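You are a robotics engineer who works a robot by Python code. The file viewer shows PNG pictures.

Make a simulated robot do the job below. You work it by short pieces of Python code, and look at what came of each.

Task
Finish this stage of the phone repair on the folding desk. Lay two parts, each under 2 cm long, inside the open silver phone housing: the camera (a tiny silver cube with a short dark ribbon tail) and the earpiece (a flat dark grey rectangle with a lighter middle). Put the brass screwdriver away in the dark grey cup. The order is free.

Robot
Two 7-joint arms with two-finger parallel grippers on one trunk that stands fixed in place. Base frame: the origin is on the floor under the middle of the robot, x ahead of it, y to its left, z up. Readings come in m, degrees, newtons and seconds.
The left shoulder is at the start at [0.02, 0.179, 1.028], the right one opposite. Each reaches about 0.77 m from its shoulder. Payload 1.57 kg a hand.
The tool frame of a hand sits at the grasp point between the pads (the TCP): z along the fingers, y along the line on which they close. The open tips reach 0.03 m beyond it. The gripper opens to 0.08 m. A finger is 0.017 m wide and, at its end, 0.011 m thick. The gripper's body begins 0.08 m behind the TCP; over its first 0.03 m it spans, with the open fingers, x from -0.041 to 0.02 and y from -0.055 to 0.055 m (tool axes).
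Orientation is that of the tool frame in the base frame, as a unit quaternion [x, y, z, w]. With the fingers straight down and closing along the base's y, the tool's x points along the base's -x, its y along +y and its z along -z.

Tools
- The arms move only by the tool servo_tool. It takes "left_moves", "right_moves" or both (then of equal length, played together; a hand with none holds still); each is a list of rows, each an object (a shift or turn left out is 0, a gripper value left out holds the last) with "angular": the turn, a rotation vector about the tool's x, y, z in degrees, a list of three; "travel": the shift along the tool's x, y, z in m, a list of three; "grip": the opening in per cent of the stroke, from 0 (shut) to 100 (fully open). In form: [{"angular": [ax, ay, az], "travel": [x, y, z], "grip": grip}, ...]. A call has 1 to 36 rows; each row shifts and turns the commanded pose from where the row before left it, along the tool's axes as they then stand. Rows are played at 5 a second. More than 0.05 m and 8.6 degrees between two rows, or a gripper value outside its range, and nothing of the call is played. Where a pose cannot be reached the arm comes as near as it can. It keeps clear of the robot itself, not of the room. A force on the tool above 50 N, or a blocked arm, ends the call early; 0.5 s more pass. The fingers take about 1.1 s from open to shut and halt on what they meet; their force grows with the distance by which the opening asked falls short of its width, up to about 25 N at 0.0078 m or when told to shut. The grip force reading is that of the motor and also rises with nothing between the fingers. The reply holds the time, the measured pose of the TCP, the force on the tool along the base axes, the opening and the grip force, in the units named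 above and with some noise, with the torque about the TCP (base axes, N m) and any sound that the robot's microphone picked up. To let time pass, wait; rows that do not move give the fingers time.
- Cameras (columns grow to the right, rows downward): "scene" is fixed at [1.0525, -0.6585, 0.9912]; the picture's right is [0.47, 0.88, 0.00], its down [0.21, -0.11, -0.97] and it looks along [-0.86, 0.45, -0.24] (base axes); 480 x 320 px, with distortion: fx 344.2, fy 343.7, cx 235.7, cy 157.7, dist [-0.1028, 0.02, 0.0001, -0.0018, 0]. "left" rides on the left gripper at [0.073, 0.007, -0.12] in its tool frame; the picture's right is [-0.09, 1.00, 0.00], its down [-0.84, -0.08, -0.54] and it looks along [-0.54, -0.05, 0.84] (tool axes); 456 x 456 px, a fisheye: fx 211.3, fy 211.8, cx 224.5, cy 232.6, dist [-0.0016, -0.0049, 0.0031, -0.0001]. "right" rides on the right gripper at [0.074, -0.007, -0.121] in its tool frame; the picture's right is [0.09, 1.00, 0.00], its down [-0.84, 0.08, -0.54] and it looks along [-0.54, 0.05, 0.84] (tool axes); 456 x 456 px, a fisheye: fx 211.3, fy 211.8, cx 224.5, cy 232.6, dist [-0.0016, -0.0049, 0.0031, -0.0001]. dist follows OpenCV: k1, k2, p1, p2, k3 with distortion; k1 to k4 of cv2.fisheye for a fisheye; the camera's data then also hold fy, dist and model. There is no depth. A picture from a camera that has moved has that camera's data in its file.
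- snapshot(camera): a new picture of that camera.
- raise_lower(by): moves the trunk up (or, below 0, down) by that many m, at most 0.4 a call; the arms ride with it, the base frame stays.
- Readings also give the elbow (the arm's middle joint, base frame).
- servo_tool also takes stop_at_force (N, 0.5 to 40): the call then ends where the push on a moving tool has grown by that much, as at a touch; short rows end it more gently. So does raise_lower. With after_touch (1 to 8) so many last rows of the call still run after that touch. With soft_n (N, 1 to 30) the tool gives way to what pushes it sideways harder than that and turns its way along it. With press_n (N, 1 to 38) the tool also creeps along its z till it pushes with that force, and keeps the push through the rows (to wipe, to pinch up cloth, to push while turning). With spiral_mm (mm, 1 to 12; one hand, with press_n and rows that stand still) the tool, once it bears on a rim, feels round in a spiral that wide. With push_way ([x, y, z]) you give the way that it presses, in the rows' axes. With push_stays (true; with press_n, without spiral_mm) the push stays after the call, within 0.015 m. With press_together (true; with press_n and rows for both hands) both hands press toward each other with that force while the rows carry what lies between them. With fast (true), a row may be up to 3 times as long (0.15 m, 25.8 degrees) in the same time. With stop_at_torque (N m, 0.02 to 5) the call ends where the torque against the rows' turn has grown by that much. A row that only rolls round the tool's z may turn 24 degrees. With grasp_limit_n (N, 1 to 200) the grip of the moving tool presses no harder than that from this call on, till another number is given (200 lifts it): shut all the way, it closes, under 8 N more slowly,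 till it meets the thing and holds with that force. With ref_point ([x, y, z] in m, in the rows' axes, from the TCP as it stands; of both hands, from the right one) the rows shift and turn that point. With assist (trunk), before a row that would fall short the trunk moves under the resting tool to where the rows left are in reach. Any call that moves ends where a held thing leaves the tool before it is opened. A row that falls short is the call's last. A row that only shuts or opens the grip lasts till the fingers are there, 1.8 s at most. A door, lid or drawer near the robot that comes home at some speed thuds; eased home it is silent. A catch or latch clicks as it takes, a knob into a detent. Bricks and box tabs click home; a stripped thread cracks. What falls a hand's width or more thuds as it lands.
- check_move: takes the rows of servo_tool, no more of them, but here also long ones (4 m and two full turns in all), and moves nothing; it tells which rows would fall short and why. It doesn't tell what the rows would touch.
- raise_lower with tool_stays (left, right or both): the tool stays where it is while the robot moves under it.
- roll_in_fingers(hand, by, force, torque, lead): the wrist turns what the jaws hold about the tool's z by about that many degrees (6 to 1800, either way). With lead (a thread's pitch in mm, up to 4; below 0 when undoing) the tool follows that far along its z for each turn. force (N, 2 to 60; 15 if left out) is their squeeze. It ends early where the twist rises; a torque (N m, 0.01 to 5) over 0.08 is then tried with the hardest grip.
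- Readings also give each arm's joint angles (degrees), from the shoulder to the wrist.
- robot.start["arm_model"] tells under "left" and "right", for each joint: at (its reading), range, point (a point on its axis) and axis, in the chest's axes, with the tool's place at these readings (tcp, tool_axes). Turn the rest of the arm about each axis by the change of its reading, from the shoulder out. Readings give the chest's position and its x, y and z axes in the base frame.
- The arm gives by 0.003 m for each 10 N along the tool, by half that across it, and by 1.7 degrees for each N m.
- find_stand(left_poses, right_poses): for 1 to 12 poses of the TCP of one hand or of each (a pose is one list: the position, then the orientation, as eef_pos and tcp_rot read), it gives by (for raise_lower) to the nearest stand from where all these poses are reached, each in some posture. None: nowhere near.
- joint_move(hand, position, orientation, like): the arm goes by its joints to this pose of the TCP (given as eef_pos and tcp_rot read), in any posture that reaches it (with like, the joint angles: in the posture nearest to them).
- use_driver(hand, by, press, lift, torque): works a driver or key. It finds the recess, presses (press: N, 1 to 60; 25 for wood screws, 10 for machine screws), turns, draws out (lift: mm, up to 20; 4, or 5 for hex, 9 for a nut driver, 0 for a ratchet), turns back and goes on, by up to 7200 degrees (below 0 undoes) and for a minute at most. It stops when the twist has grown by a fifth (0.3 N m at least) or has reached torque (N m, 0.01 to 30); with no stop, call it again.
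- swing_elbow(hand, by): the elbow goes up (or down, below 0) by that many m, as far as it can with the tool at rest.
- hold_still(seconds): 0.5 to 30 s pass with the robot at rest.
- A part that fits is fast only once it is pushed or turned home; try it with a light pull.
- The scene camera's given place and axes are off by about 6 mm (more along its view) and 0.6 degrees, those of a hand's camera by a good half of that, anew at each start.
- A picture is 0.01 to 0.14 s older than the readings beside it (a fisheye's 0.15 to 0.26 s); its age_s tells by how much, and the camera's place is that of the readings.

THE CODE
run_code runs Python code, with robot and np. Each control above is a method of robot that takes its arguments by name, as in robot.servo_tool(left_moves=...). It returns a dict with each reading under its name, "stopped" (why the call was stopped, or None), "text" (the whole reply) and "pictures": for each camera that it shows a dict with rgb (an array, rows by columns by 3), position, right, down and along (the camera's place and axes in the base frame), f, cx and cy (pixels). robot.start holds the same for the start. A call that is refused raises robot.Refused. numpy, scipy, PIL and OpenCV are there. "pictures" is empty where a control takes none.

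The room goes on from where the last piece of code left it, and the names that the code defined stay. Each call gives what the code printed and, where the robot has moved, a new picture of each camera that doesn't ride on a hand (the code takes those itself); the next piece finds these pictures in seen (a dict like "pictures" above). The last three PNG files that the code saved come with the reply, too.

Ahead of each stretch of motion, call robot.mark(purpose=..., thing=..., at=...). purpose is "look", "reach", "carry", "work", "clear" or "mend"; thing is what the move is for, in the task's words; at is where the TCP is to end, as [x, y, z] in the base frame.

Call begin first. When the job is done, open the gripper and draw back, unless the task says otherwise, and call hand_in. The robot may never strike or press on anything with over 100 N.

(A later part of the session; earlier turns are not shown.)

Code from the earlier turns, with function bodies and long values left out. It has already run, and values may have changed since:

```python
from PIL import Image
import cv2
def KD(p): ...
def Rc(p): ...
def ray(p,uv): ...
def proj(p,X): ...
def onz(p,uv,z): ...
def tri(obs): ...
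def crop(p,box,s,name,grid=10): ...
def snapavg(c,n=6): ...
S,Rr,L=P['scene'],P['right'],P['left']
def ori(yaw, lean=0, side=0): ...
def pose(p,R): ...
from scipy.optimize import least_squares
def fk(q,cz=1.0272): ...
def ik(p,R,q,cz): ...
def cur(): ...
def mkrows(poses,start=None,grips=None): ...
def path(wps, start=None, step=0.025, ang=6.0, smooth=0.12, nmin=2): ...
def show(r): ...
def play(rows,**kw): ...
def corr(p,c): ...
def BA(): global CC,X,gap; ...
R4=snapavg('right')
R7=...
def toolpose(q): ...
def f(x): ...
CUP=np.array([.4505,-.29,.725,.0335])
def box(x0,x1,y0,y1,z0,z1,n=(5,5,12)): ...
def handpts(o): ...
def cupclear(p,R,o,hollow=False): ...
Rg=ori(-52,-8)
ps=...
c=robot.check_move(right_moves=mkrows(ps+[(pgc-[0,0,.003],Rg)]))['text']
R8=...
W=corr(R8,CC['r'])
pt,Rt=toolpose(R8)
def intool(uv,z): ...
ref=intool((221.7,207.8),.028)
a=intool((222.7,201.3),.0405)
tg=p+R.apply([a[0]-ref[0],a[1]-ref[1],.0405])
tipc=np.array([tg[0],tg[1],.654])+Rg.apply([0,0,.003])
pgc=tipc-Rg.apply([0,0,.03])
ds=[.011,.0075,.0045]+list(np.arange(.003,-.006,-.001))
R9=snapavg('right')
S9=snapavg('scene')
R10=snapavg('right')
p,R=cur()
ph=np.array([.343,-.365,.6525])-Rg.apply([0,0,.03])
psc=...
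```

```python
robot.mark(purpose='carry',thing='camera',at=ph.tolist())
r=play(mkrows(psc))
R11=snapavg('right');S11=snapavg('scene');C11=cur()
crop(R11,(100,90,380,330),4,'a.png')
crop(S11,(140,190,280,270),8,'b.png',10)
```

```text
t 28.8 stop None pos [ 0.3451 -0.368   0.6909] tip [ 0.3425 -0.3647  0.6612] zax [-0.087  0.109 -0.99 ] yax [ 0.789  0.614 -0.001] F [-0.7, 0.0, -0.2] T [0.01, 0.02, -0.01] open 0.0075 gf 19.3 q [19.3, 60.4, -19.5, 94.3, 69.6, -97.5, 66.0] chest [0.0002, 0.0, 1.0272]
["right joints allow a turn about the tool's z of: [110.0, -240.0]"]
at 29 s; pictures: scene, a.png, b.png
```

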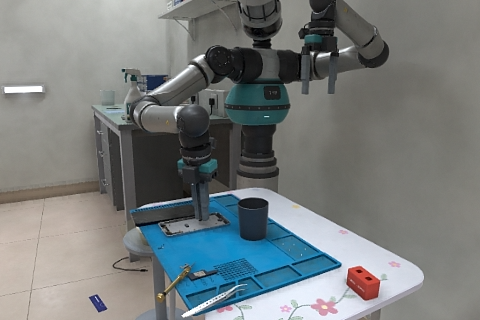

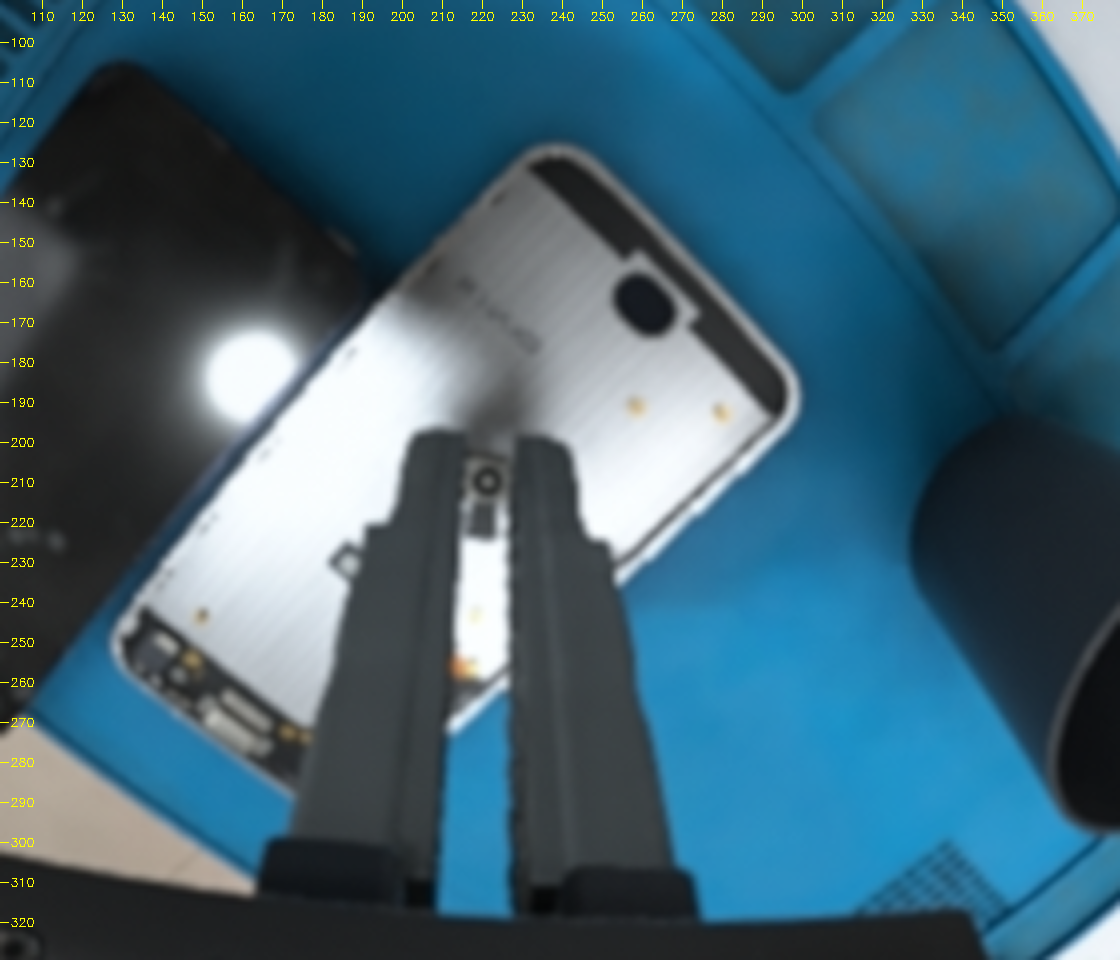

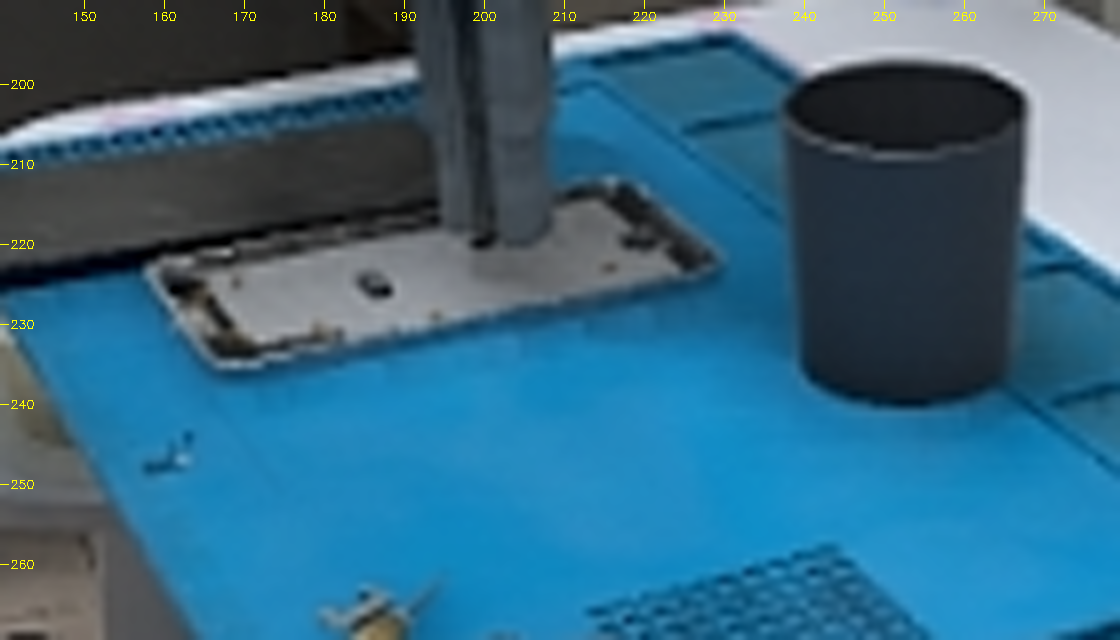

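```python
robot.mark(purpose='carry',thing='camera',at=ph.tolist())
ds=[.006,.0035]+list(np.arange(.002,-.007,-.001))
r=play(mkrows([(ph+[0,0,d],Rg) for d in ds]),stop_at_force=2.0)
R12=snapavg('right');S12=snapavg('scene')
crop(R12,(150,150,300,270),7,'a.png')
crop(S12,(140,200,280,320),8,'b.png',10)
# top-down maps of the screwdriver's surroundings
def ortho(w,z,x0=.48,x1=.61,y0=-.56,y1=-.42,s=4000):
    xs=np.arange(x0,x1,1/s);ys=np.arange(y0,y1,1/s);G=np.stack(np.meshgrid(xs,ys,indexing='ij'),-1).reshape(-1,2)
    uv=proj(w,np.c_[G,np.full(len(G),z)]).reshape(len(xs),len(ys),2).astype(np.float32)
    a=cv2.remap(w['rgb'],uv[...,0],uv[...,1],cv2.INTER_CUBIC)
    for x in np.arange(x0,x1,.02):
        cv2.putText(a,'%.2f'%x,(2,int((x-x0)*s)+4),0,.4,(255,255,0),1)
        for y in np.arange(y0,y1,.02): cv2.drawMarker(a,(int((y-y0)*s),int((x-x0)*s)),(255,0,0),0,5)
    for y in np.arange(y0,y1,.02): cv2.putText(a,'%.2f'%y,(int((y-y0)*s)-20,12),0,.4,(255,255,0),1)
    return a
A=[ortho(corr(v,CC[c]),.654) for v,c in [(R7,'r'),(R4,'r'),(Rr,'r'),(S12,'s')]]
Image.fromarray(np.vstack([np.hstack(A[:2]),np.hstack(A[2:])])).save('c.png')
```

```text
t 31.2 stop stopped in row 10 (right hand): the force on the tool changed by as much as was asked; the commanded pose now lies on the row's line, as far along as the tool got pos [ 0.3447 -0.3669  0.6814] tip [ 0.3422 -0.3637  0.6517] zax [-0.085  0.108 -0.991] yax [ 0.789  0.614 -0.001] F [0.6, 0.0, -0.6] T [-0.03, 0.01, 0.0] open 0.0075 gf 19.7 q [18.8, 59.7, -20.1, 93.2, 68.7, -96.2, 65.4] chest [0.0002, 0.0001, 1.0272]
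["right joints allow a turn about the tool's z of: [120.0, -240.0]", "stopped in row 10 (right hand): the force on the tool changed by as much as was asked; the commanded pose now lies on the row's line, as far along as the tool got"]
at 31 s; pictures: scene, a.png, b.png, c.png
```

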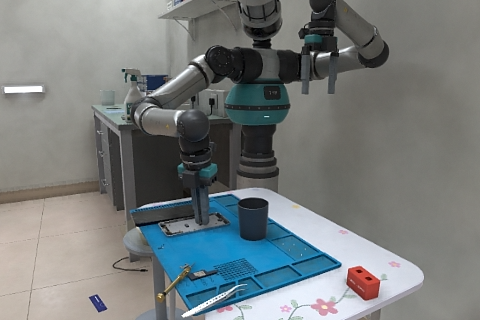

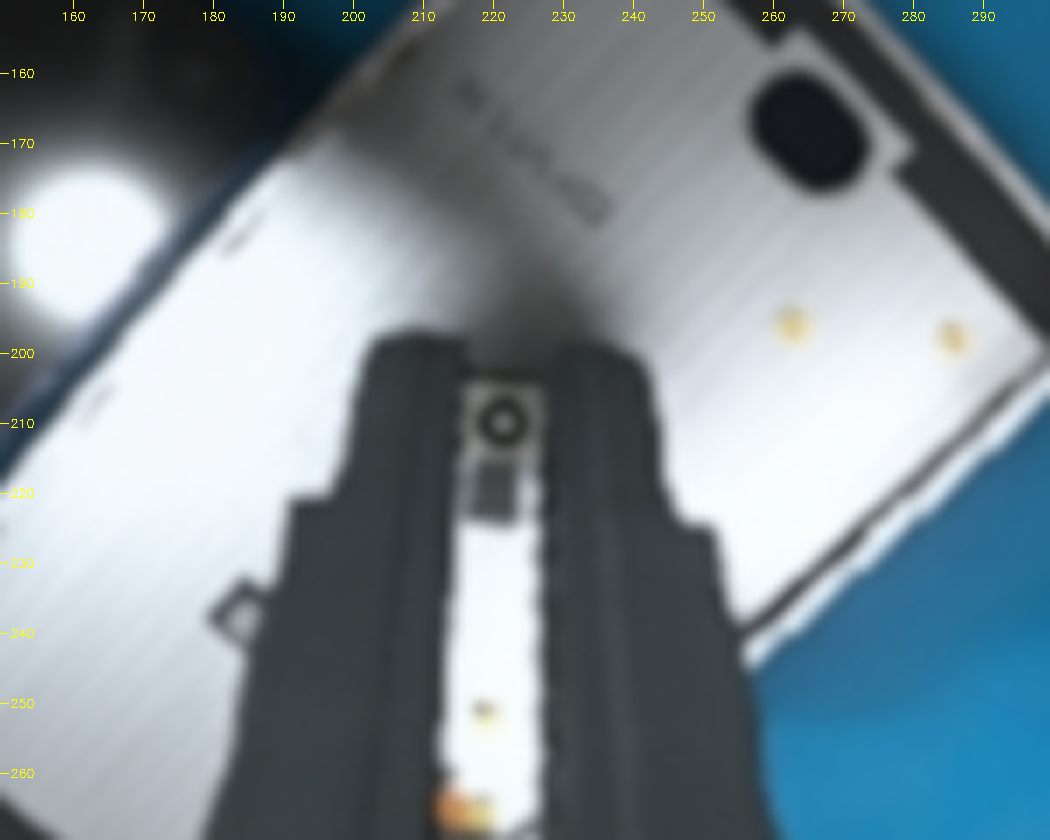

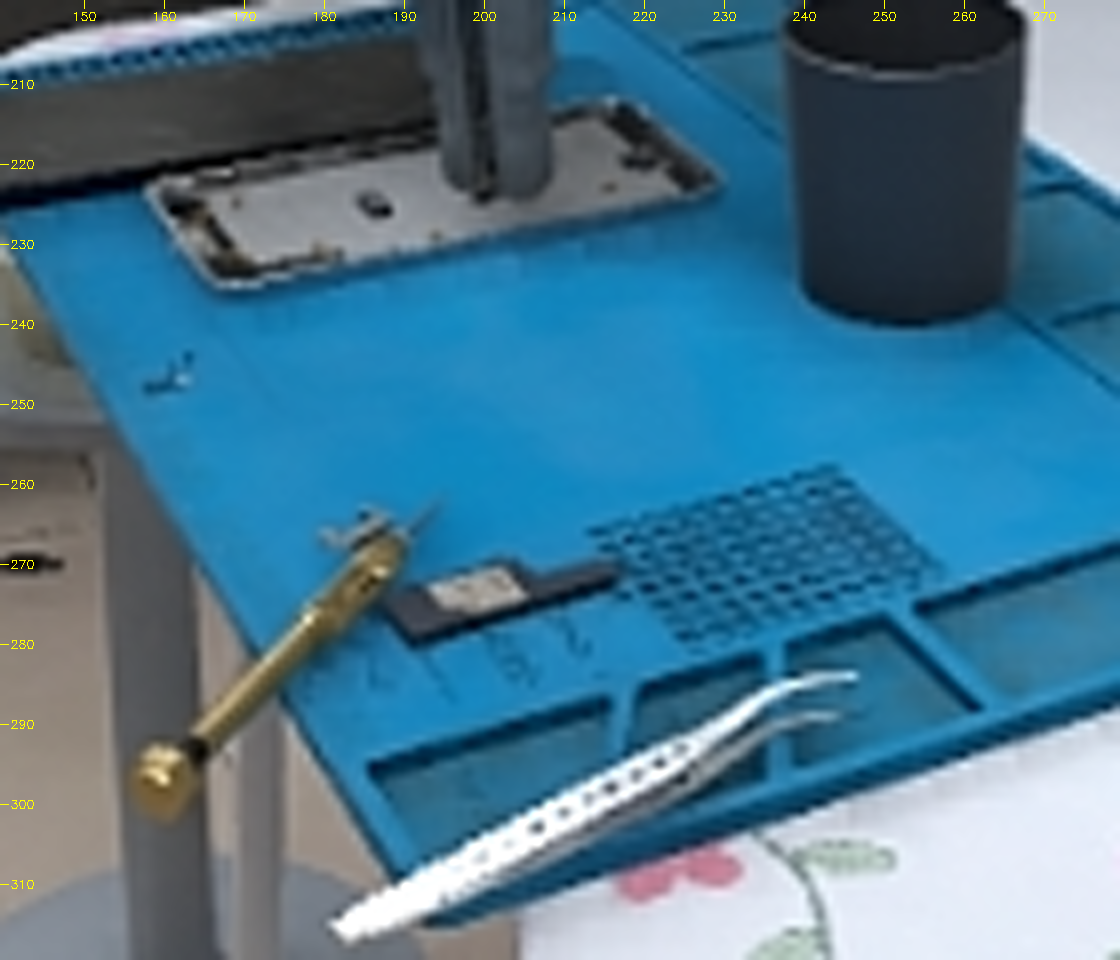

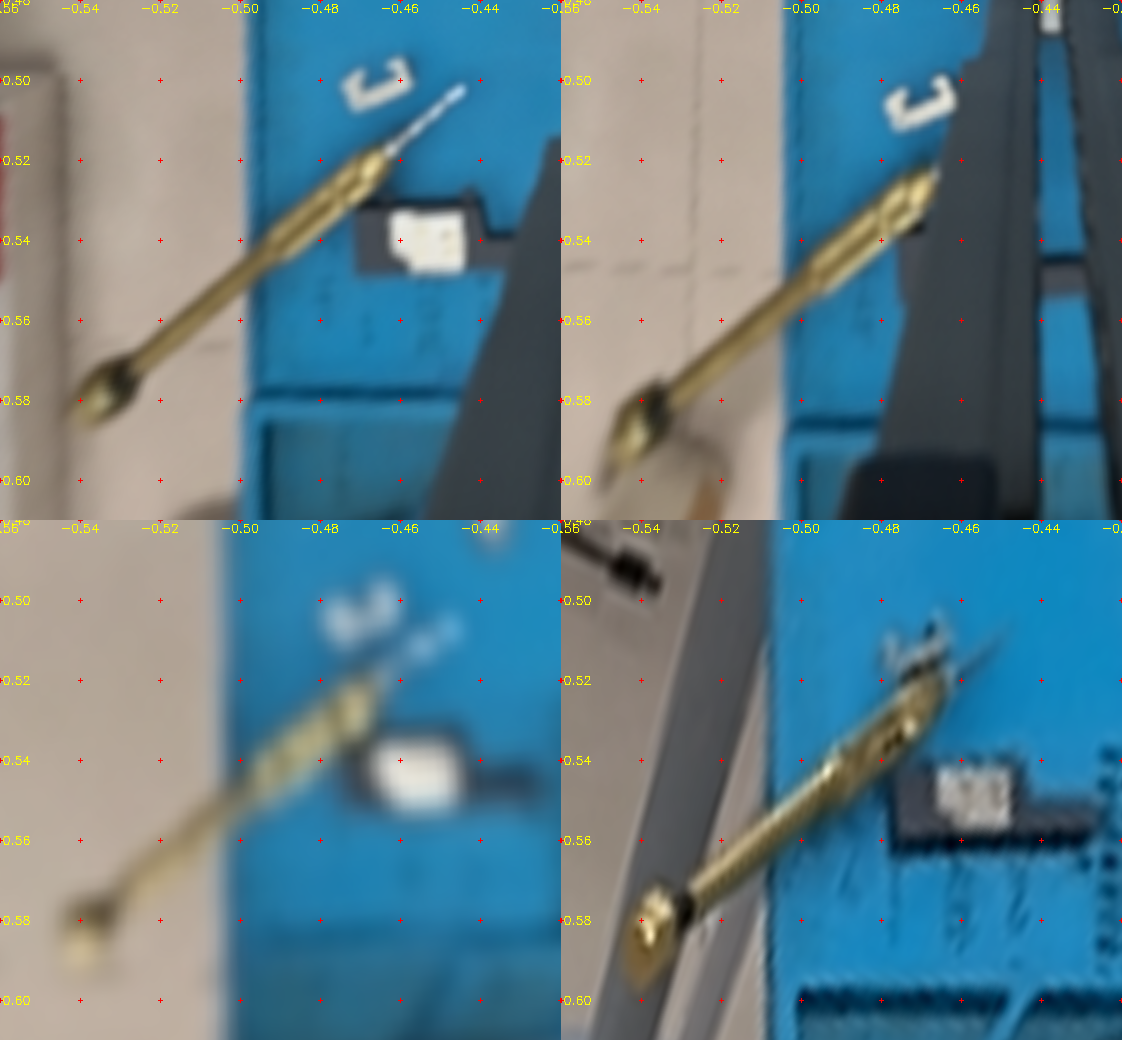

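```python
sd_tip=np.array([.507,-.446,.6535]);d=np.array([.642,-.767,0]);AL=34
Rs=ori(-50,AL)
corner=sd_tip+d*.060;corner[2]=.649
ps_=corner-Rs.apply([.0085,0,.03]);print(ps_,cupclear(ps_,Rs,.024),(Rs.apply(box(.02,.1,-.03,.03,-.16,-.095))+ps_)[:,2].min())
p,R=cur()
pss=path([(p+[0,0,.04],Rg),([.44,-.44,.725],ori(-50,15)),(ps_+[-.005,.006,.04],Rs),(ps_+[0,0,.02],Rs)],step=.022,ang=5,smooth=.1)
print([cupclear(a,b,.024) for a,b in pss],[round(float((b.apply(handpts(.024))+a)[:,2].min()),3) for a,b in pss])
print(robot.check_move(right_moves=mkrows(pss+[(ps_,Rs)]))['text'])
kt=Rs.inv().apply(sd_tip+d*.125-ps_);dt=Rs.inv().apply(d);print(kt,dt)
qs,_=ik(ps_,Rs,np.array([45,42,-28,55,25,-70,50.]),1.027);print(qs.round())
for yaw in (-50,-75,-90,-105,-120):
    Rk=ori(yaw,-31);u=np.array([np.cos(np.radians(yaw)),np.sin(np.radians(yaw)),0])
    pk=np.r_[CUP[:2],.655]+u*.016-Rk.apply(kt);pu=pk+[0,0,.085]-u*.014
    print(yaw,pk.round(3),Rk.apply(dt).round(2),cupclear(pk,Rk,.016,True),[(a.round(),round(b,1)) for a,b in (ik(pk,Rk,qs,1.027),ik(pu,Rk,qs,1.027))])
    print(robot.check_move(right_moves=mkrows(pss[3::3]+[(ps_,Rs),(ps_+[0,0,.06],Rs),(pu,Rk),(pk,Rk)]))['text'])
```

```text
[ 0.53926634 -0.48456718  0.67862427] 0.0241 0.7014635459018069
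[0.0566, 0.0645, 0.0675, 0.0653, 0.0631, 0.0632, 0.0673, 0.0752, 0.0792, 0.0683, 0.0563, 0.0463, 0.0394, 0.0357, 0.0355, 0.0359, 0.0343] [0.662, 0.674, 0.682, 0.689, 0.692, 0.693, 0.693, 0.693, 0.693, 0.693, 0.692, 0.691, 0.69, 0.688, 0.684, 0.68, 0.669]
every row is in reach
[-4.79159745e-02 -7.91416696e-05  6.26250745e-02] [-0.82922471 -0.00121756  0.55931913]
[ 43.  40. -29.  55.  22. -66.  52.]
-50 [ 0.455 -0.295  0.733] [ 0.27 -0.32 -0.91] 0.0051 [(array([  63.,   29.,  -27.,   32.,   58., -115.,   43.]), np.float64(0.0)), (array([  73.,   42.,  -57.,   50.,   93., -115.,   61.]), np.float64(0.0))]
every row is in reach
-75 [ 0.452 -0.297  0.733] [ 0.11 -0.41 -0.91] 0.0051 [(array([  47.,   32.,   -9.,   55.,   59., -115.,   73.]), np.float64(0.0)), (array([  56.,   43.,  -26.,   65.,   82., -115.,   88.]), np.float64(0.0))]
every row is in reach
-90 [ 0.451 -0.297  0.733] [-0.   -0.42 -0.91] 0.0051 [(array([  39.,   34.,   -4.,   67.,   63., -110.,   90.]), np.float64(0.0)), (array([  47.,   40.,  -10.,   74.,   74., -115.,  103.]), np.float64(0.0))]
every row is in reach
-105 [ 0.449 -0.297  0.733] [-0.11 -0.41 -0.91] 0.0051 [(array([  31.,   34.,    3.,   78.,   62., -106.,  106.]), np.float64(0.0)), (array([  40.,   36.,    1.,   83.,   66., -115.,  117.]), np.float64(0.0))]
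every row is in reach
-120 [ 0.447 -0.296  0.733] [-0.21 -0.37 -0.91] 0.0051 [(array([  25.,   28.,   12.,   88.,   53., -106.,  119.]), np.float64(0.0)), (array([  35.,   31.,    9.,   92.,   58., -115.,  129.]), np.float64(0.0))]
every row is in reach
at 31 s; pictures: scene
```

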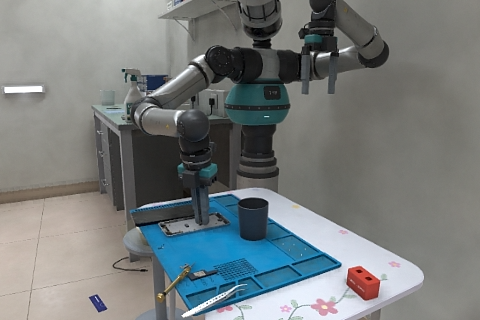

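```python
robot.mark(purpose='clear',thing='camera',at=cur()[0].tolist())
play([{'grip':23}])
robot.mark(purpose='reach',thing='brass screwdriver',at=ps_.tolist())
play(mkrows(pss,grips=[None,None,None,30]+[None]*(len(pss)-4)))
R13=snapavg('right');S13=snapavg('scene');C13=cur()
crop(R13,(160,120,300,270),7,'a.png')
crop(S13,(140,190,280,320),8,'b.png',10)
Image.fromarray(np.hstack([ortho(corr(R13,CC['r']),.6535),ortho(corr(S13,CC['s']),.6535)])).save('c.png')
```

```text
t 31.9 stop None pos [ 0.3447 -0.367   0.6814] tip [ 0.3422 -0.3638  0.6517] zax [-0.085  0.108 -0.991] yax [ 0.789  0.614 -0.001] F [-0.8, 0.0, -0.9] T [0.01, 0.04, 0.02] open 0.0183 gf 0.1 q [18.8, 59.7, -20.1, 93.2, 68.7, -96.2, 65.4] chest [0.0002, 0.0001, 1.0272]
["right joints allow a turn about the tool's z of: [120.0, -240.0]"]
t 35.6 stop None pos [ 0.5415 -0.4852  0.6978] tip [ 0.5523 -0.4979  0.6728] zax [ 0.359 -0.422 -0.832] yax [0.764 0.646 0.002] F [0.1, -0.7, 0.0] T [0.04, -0.01, -0.01] open 0.0244 gf 0.2 q [46.1, 42.9, -34.3, 56.9, 26.3, -68.2, 53.5] chest [0.0002, 0.0001, 1.0272]
["right joints allow a turn about the tool's z of: [170.0, -240.0]"]
at 36 s; pictures: scene, a.png, b.png, c.png
```

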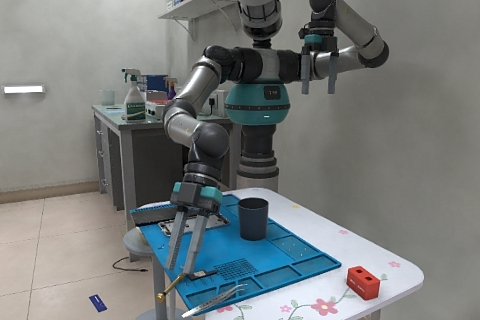

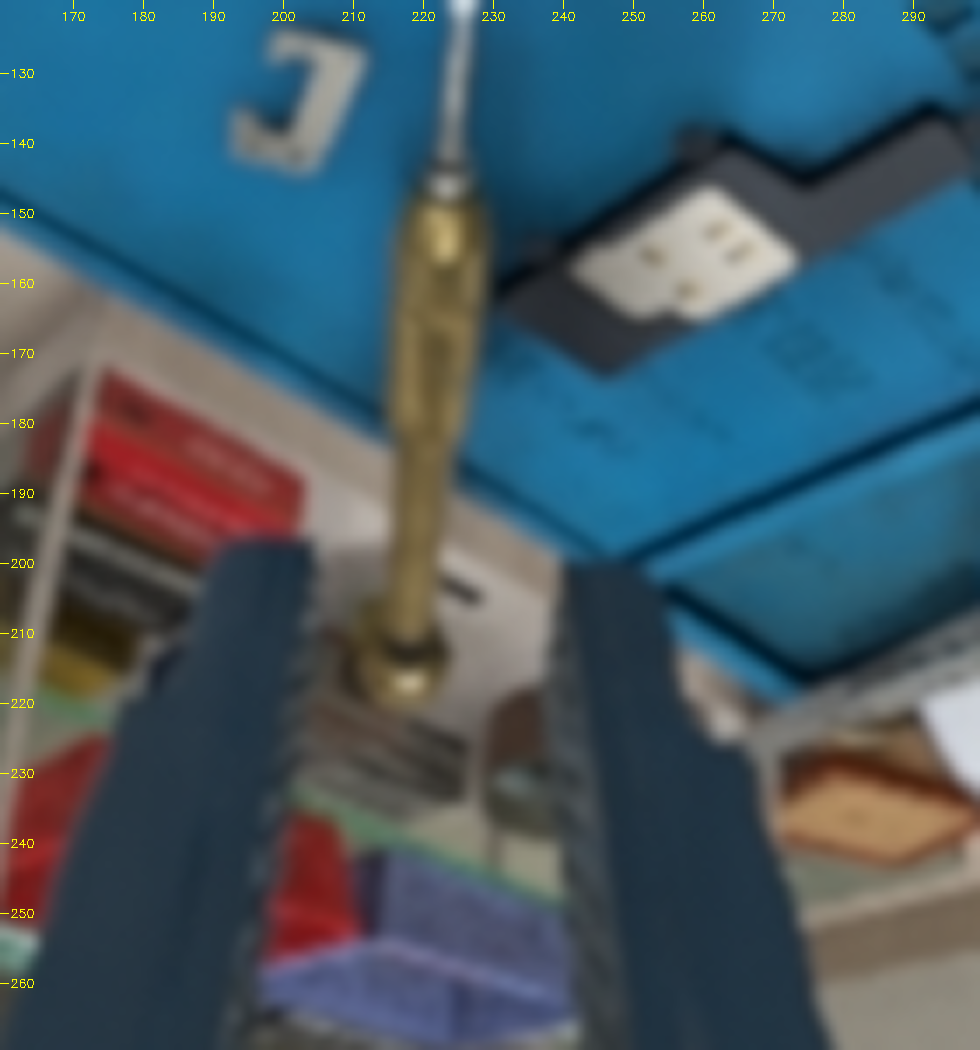

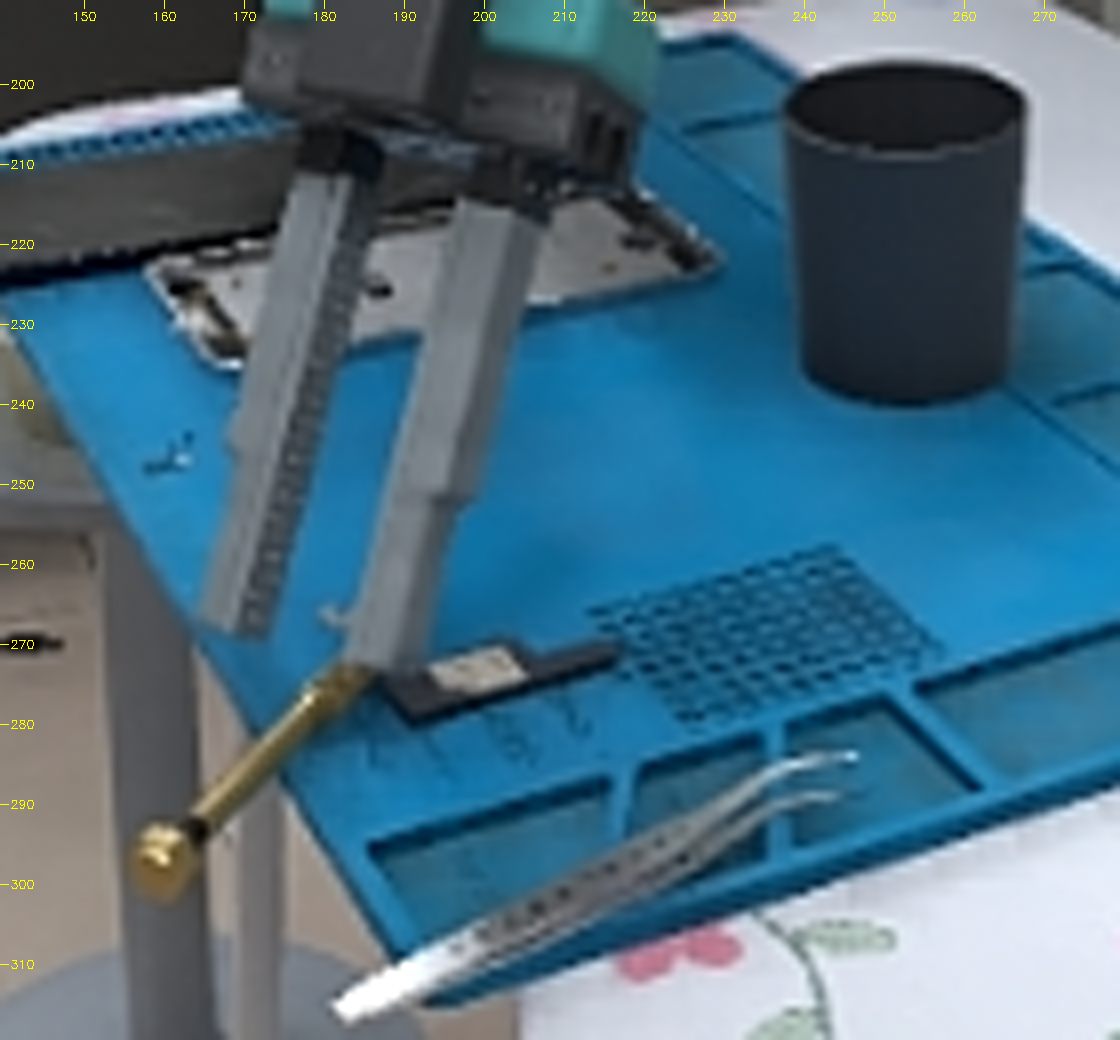

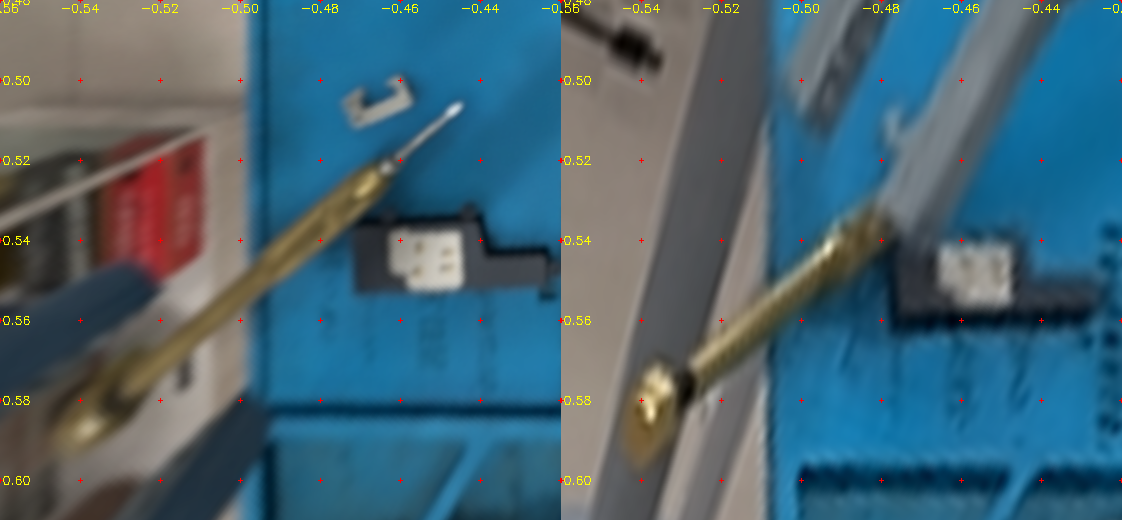

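```python
n_=np.array([.767,.642,0]);p,R=cur()
pg2=ps_-d*.002;pg2=pg2+n_*((p-pg2)@n_-.0024);print(pg2)
robot.mark(purpose='reach',thing='brass screwdriver',at=pg2.tolist())
ds=[.015,.011,.007,.004]+list(np.arange(.002,-.007,-.001))
r=play(mkrows([(pg2+[0,0,k],Rs) for k in ds]),stop_at_force=2.0)
R14=snapavg('right');S14=snapavg('scene');C14=cur()
crop(R14,(160,120,300,270),7,'a.png')
crop(S14,(140,220,240,320),10,'b.png',10)
```

```text
[ 0.53714397 -0.48373492  0.67862427]
t 37.7 stop stopped in row 8 (right hand): the force on the tool changed by as much as was asked; the commanded pose now lies on the row's line, as far along as the tool got pos [ 0.537  -0.4827  0.6806] tip [ 0.5479 -0.4957  0.6559] zax [ 0.364 -0.433 -0.825] yax [ 0.763  0.647 -0.004] F [-0.2, 0.2, -0.2] T [-0.03, 0.03, 0.01] open 0.0244 gf 0.1 q [43.9, 42.6, -34.4, 56.9, 24.8, -66.1, 55.1] chest [0.0002, 0.0001, 1.0272]
["right joints allow a turn about the tool's z of: [170.0, -240.0]", "stopped in row 8 (right hand): the force on the tool changed by as much as was asked; the commanded pose now lies on the row's line, as far along as the tool got"]
at 38 s; pictures: scene, a.png, b.png
```

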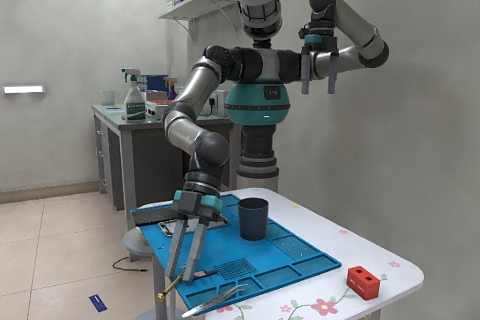

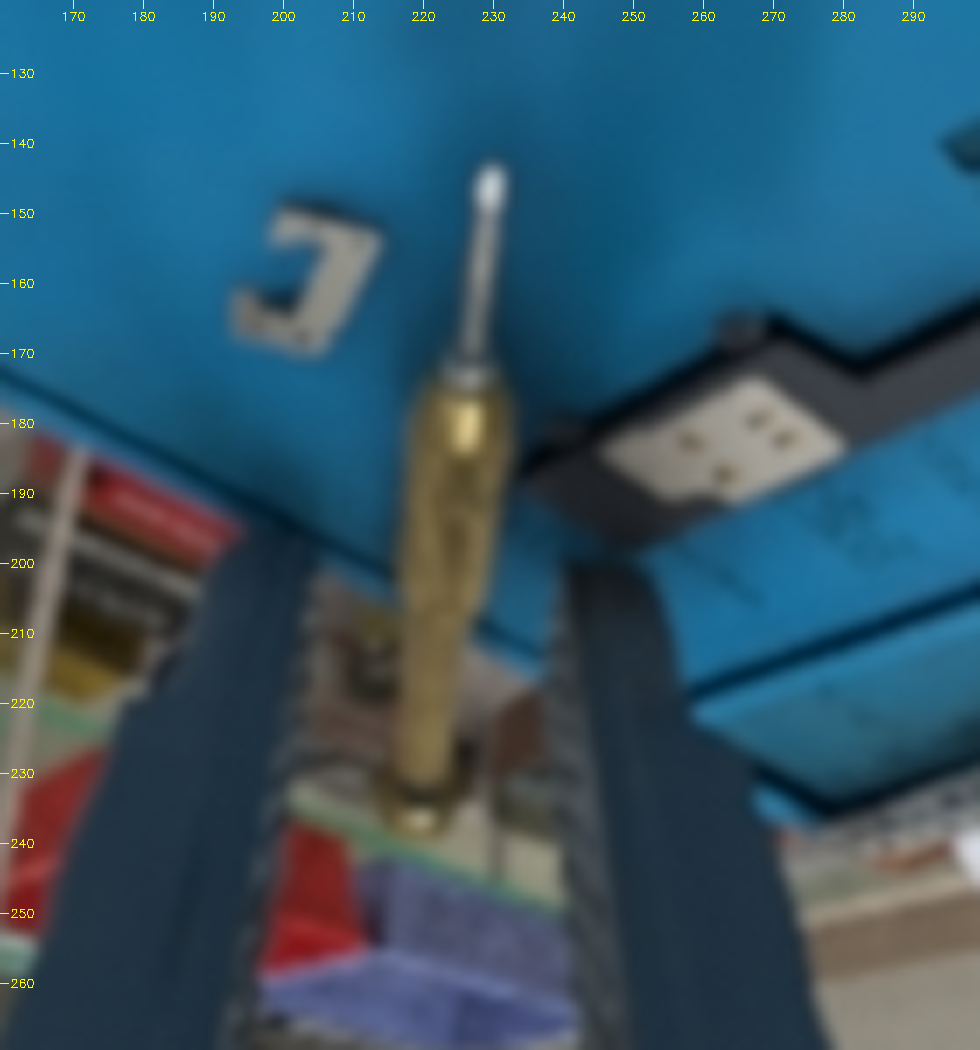

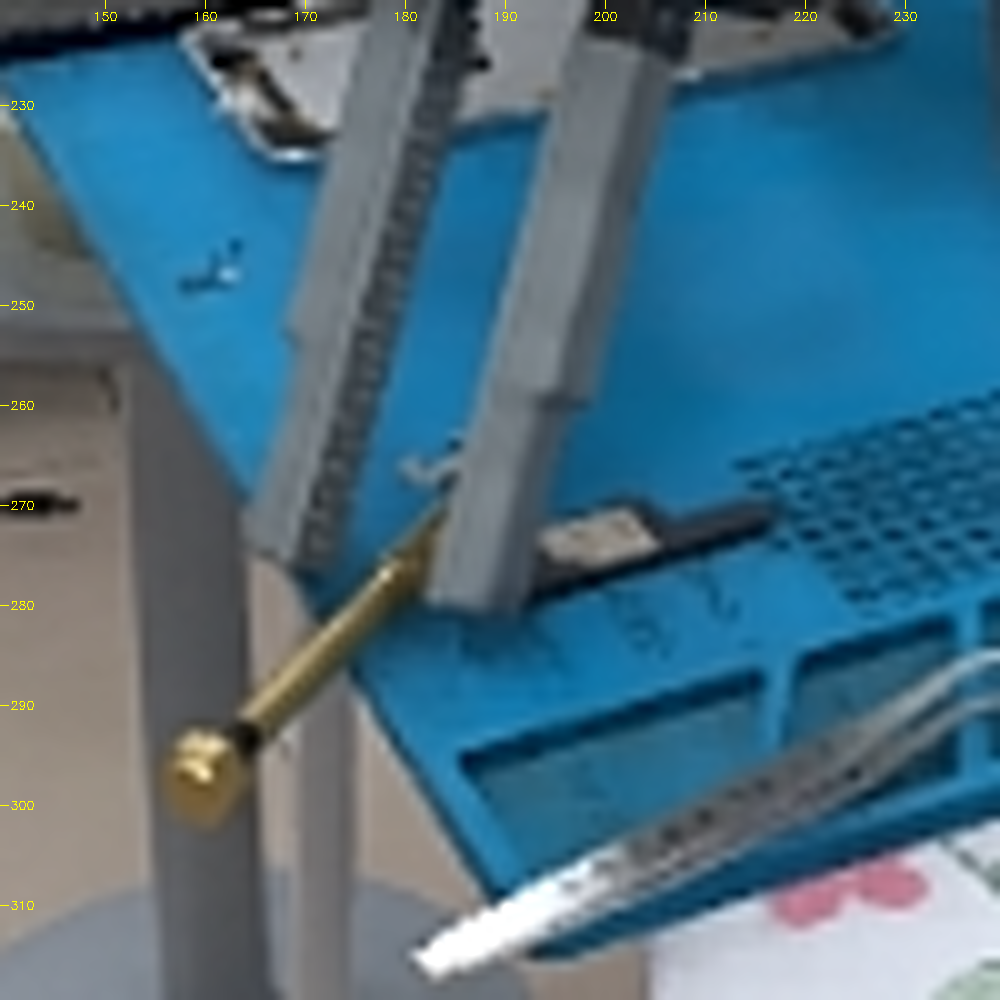

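```python
p,R=cur()
robot.mark(purpose='reach',thing='brass screwdriver',at=(p-d*.0025-[0,0,.0013]).tolist())
rows=mkrows([(p-d*.001,R),(p-d*.0025,R),(p-d*.0025-[0,0,.0013],R)],grips=[20,16,16])+[{'grip':0}]
r=play(rows,grasp_limit_n=20)
R15=snapavg('right');S15=snapavg('scene');C15=cur()
crop(R15,(160,120,300,270),7,'a.png')
crop(S15,(140,220,240,320),10,'b.png',10)
```

```text
t 39.3 stop None pos [ 0.534  -0.4815  0.6795] tip [ 0.5449 -0.4944  0.6547] zax [ 0.363 -0.43  -0.827] yax [0.764 0.645 0.   ] F [0.2, -0.5, 3.3] T [-0.08, -0.08, 0.0] open 0.0077 gf 19.1 q [43.2, 43.0, -34.1, 58.1, 25.1, -66.5, 55.6] chest [0.0001, 0.0002, 1.0272]
["right joints allow a turn about the tool's z of: [170.0, -250.0]"]
at 39 s; pictures: scene, a.png, b.png
```

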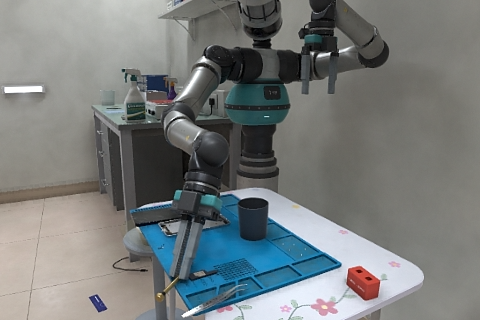

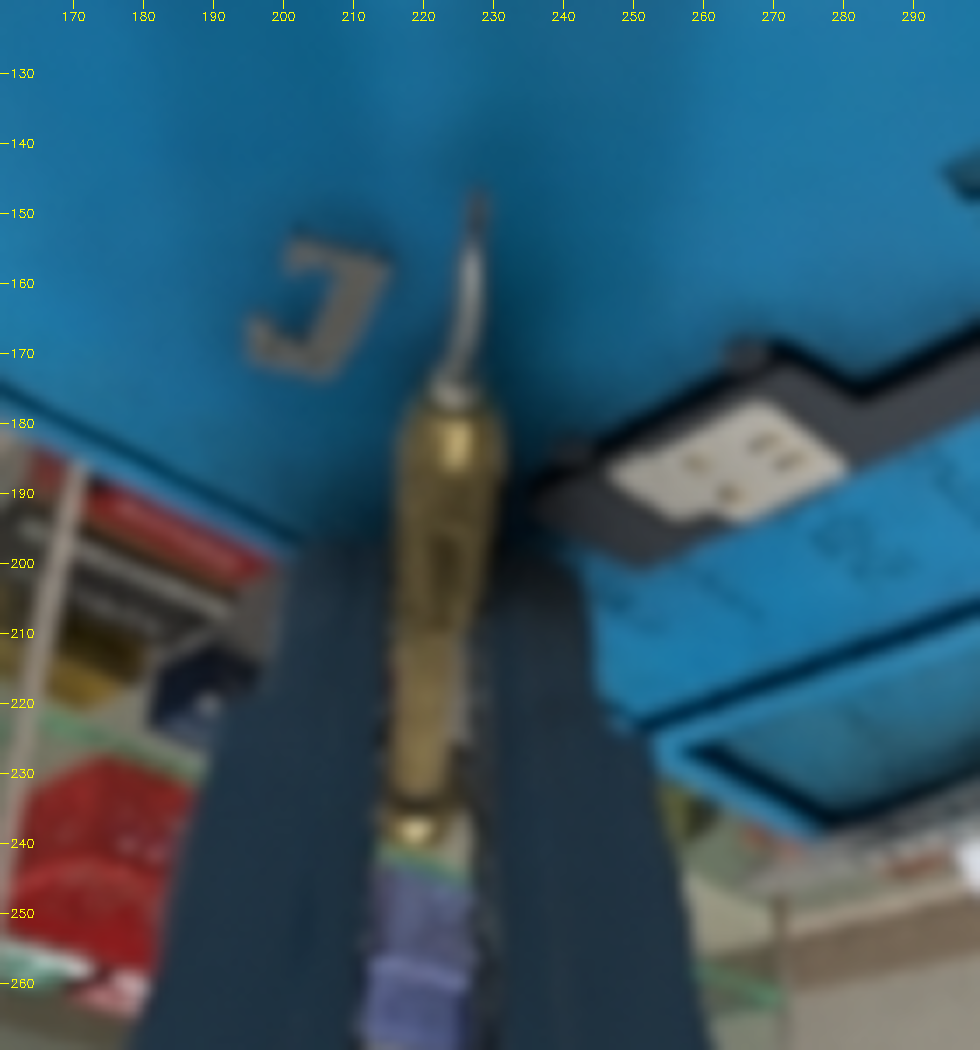

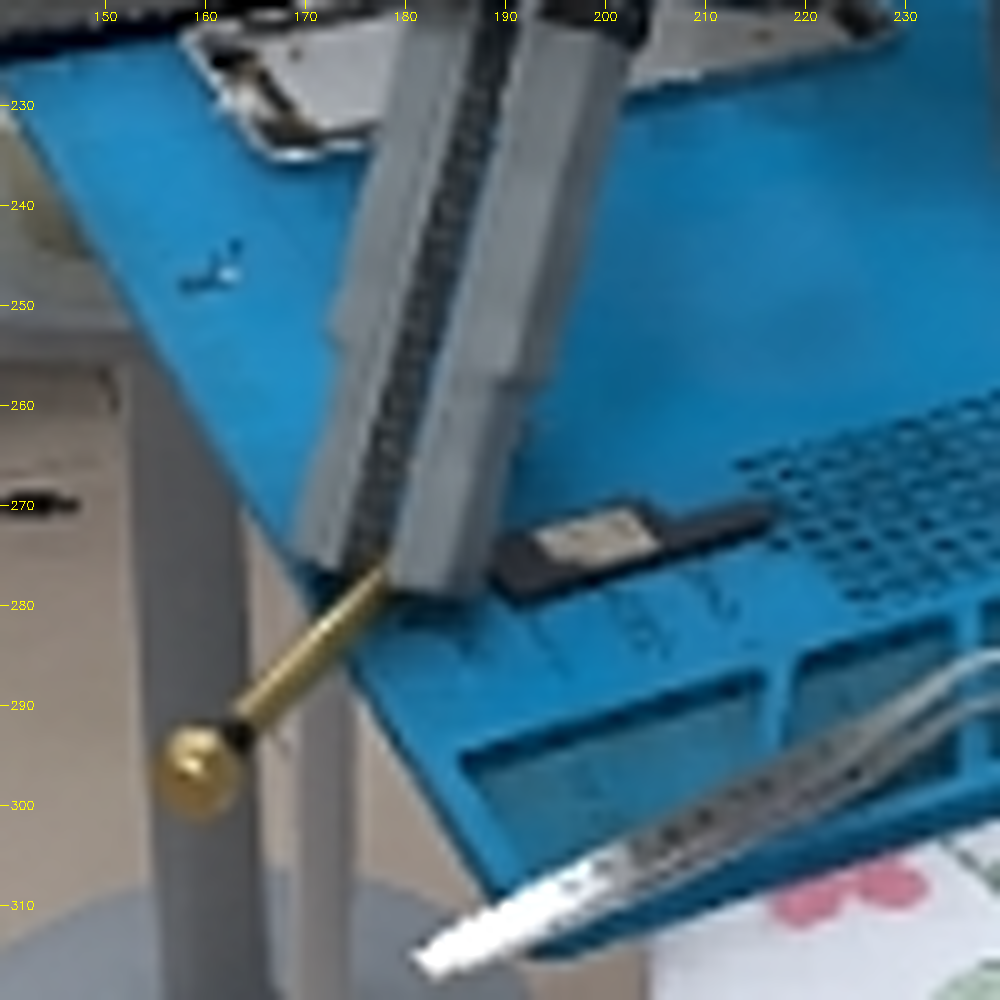

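```python
p,R=cur();kc=R.inv().apply(np.array([.583,-.5385,.6535])-p);kc[1]=0;dt=R.inv().apply(d);dt[1]=0;tt=kc-dt*.12;print(kc,dt)
def sdclear(p,R):
    s=np.linspace(-.004,.12,40);Q=R.apply(kc-np.outer(s,dt))+p;rad=np.where(s<.008,.007,.0045)
    rr=np.linalg.norm(Q[:,:2]-CUP[:2],axis=1);rc=CUP[3]-np.clip(CUP[2]-Q[:,2],0,1)*.06
    return round(float((np.hypot(np.maximum(np.abs(rr-rc+.0015)-.0015,0),np.maximum(Q[:,2]-CUP[2],0))-rad).min()),4)
yaw=-90;u=np.array([0,-1.,0])
for lean in (-30,-34,-38,-42):
    o=[]
    for uo in (.006,.01,.014,.018):
        Rk=ori(yaw,lean);pk=np.r_[CUP[:2],.659]+u*uo-Rk.apply(kc);o.append((uo,cupclear(pk,Rk,.015,True),sdclear(pk,Rk)))
    print(lean,o)
# refine the cup from the close view
W8=corr(R8,CC['r']);rim8=[(76,155),(198,152),(138,88.5),(138,225),(95,107),(182,199)]
def f(x): return np.concatenate([np.linalg.norm(onz(w,uv,x[2])[:,:2]-x[:2],axis=1)-x[3] for w,uv in [(W8,rim8),(corr(R7,CC['r']),[(351,205),(430.5,181),(402,141),(379,244),(364,160)])]])
s=least_squares(f,CUP);print(s.x.round(4),s.fun.round(4))
```

```text
[-0.04752016  0.          0.06377569] [-0.82698409  0.          0.56261576]
-30 [(0.006, 0.0, -0.0003), (0.01, 0.0015, 0.0034), (0.014, 0.0044, 0.0036), (0.018, 0.007, -0.0004)]
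-34 [(0.006, 0.0017, 0.0049), (0.01, 0.0046, 0.0078), (0.014, 0.0072, 0.0038), (0.018, 0.006, -0.0002)]
-38 [(0.006, 0.0048, 0.0102), (0.01, 0.0074, 0.0081), (0.014, 0.0054, 0.0041), (0.018, 0.0028, 0.0001)]
-42 [(0.006, 0.007, 0.0124), (0.01, 0.0046, 0.0084), (0.014, 0.0022, 0.0044), (0.018, 0.0004, 0.0004)]
[ 0.4474 -0.2913  0.7221  0.0346] [-0.0006 -0.      0.0005  0.0012  0.0005 -0.0004 -0.0005  0.0005 -0.0017
 -0.0008  0.0014]
at 39 s; pictures: none, as the robot has not moved
```

```python
CUP=np.array([.449,-.2905,.7235,.034])
Rk=ori(-92,-37);pk=np.r_[CUP[:2],.659]+u*.010-Rk.apply(kc)
Ru=ori(-92,-32);pu=np.r_[CUP[:2],.745]-Ru.apply(kc)
p,R=cur()
pcs=path([(p+[-.008,.012,.035],R),([.475,-.385,.80],ori(-70,0)),(pu+[0,-.012,.018],ori(-90,-29)),(pu,Ru)],step=.022,ang=4.5,smooth=.07)
print(len(pcs),[sdclear(a,b) for a,b in pcs],[cupclear(a,b,.008) for a,b in pcs],[round(float((a+b.apply(kc))[2]),3) for a,b in pcs])
c=robot.check_move(right_moves=mkrows(pcs+[(pk-[0,0,.005],Rk)]))['text'];print(c)
if 'short' not in c and min(sdclear(a,b) for a,b in pcs)>.012 and min(cupclear(a,b,.008) for a,b in pcs)>.012:
    robot.mark(purpose='carry',thing='brass screwdriver',at=pk.tolist())
    play(mkrows(pcs))
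    R16=snapavg('right');S16=snapavg('scene');C16=cur()
    crop(R16,(140,120,310,330),5,'a.png')
    crop(S16,(170,120,300,260),7,'b.png',10)
    p,R=cur();print(proj(corr(S16,CC['s']),[p+R.apply(kc),p+R.apply(tt)]),proj(corr(R16,CC['r']),[p+R.apply(kc),CUP[:3],np.r_[CUP[:2],.653]]))
```

```text
25 [0.1271, 0.1215, 0.1147, 0.1072, 0.0984, 0.0885, 0.078, 0.0685, 0.061, 0.0571, 0.0579, 0.0632, 0.0668, 0.0668, 0.0636, 0.0581, 0.051, 0.041, 0.0325, 0.0262, 0.0242, 0.0237, 0.0248, 0.0274, 0.0274] [0.0229, 0.0241, 0.0254, 0.0295, 0.0388, 0.0514, 0.0658, 0.0811, 0.0973, 0.0981, 0.0883, 0.0796, 0.0729, 0.0682, 0.0654, 0.0653, 0.0678, 0.0696, 0.0726, 0.0767, 0.0805, 0.0817, 0.0816, 0.0802, 0.0708] [0.665, 0.675, 0.682, 0.689, 0.694, 0.698, 0.702, 0.706, 0.711, 0.716, 0.722, 0.728, 0.733, 0.737, 0.74, 0.743, 0.746, 0.749, 0.752, 0.755, 0.757, 0.758, 0.757, 0.755, 0.745]
every row is in reach
t 44.8 stop None pos [ 0.4509 -0.2842  0.8239] tip [ 0.4514 -0.2683  0.7985] zax [ 0.015  0.53  -0.848] yax [ 0.999 -0.036 -0.004] F [0.4, -0.5, -0.3] T [-0.01, -0.01, -0.01] open 0.0077 gf 19.5 q [52.8, 51.9, -31.7, 74.5, 92.4, -101.4, 106.8] chest [0.0003, 0.0002, 1.0274]
["right joints allow a turn about the tool's z of: [60.0, -270.0]"]
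[[252.36963058 193.85074107]
 [272.94008134 141.7817569 ]] [[217.43388389 234.16632815]
 [216.05937212 233.60546707]
 [215.83880152 232.75146997]]
at 45 s; pictures: scene, a.png, b.png
```

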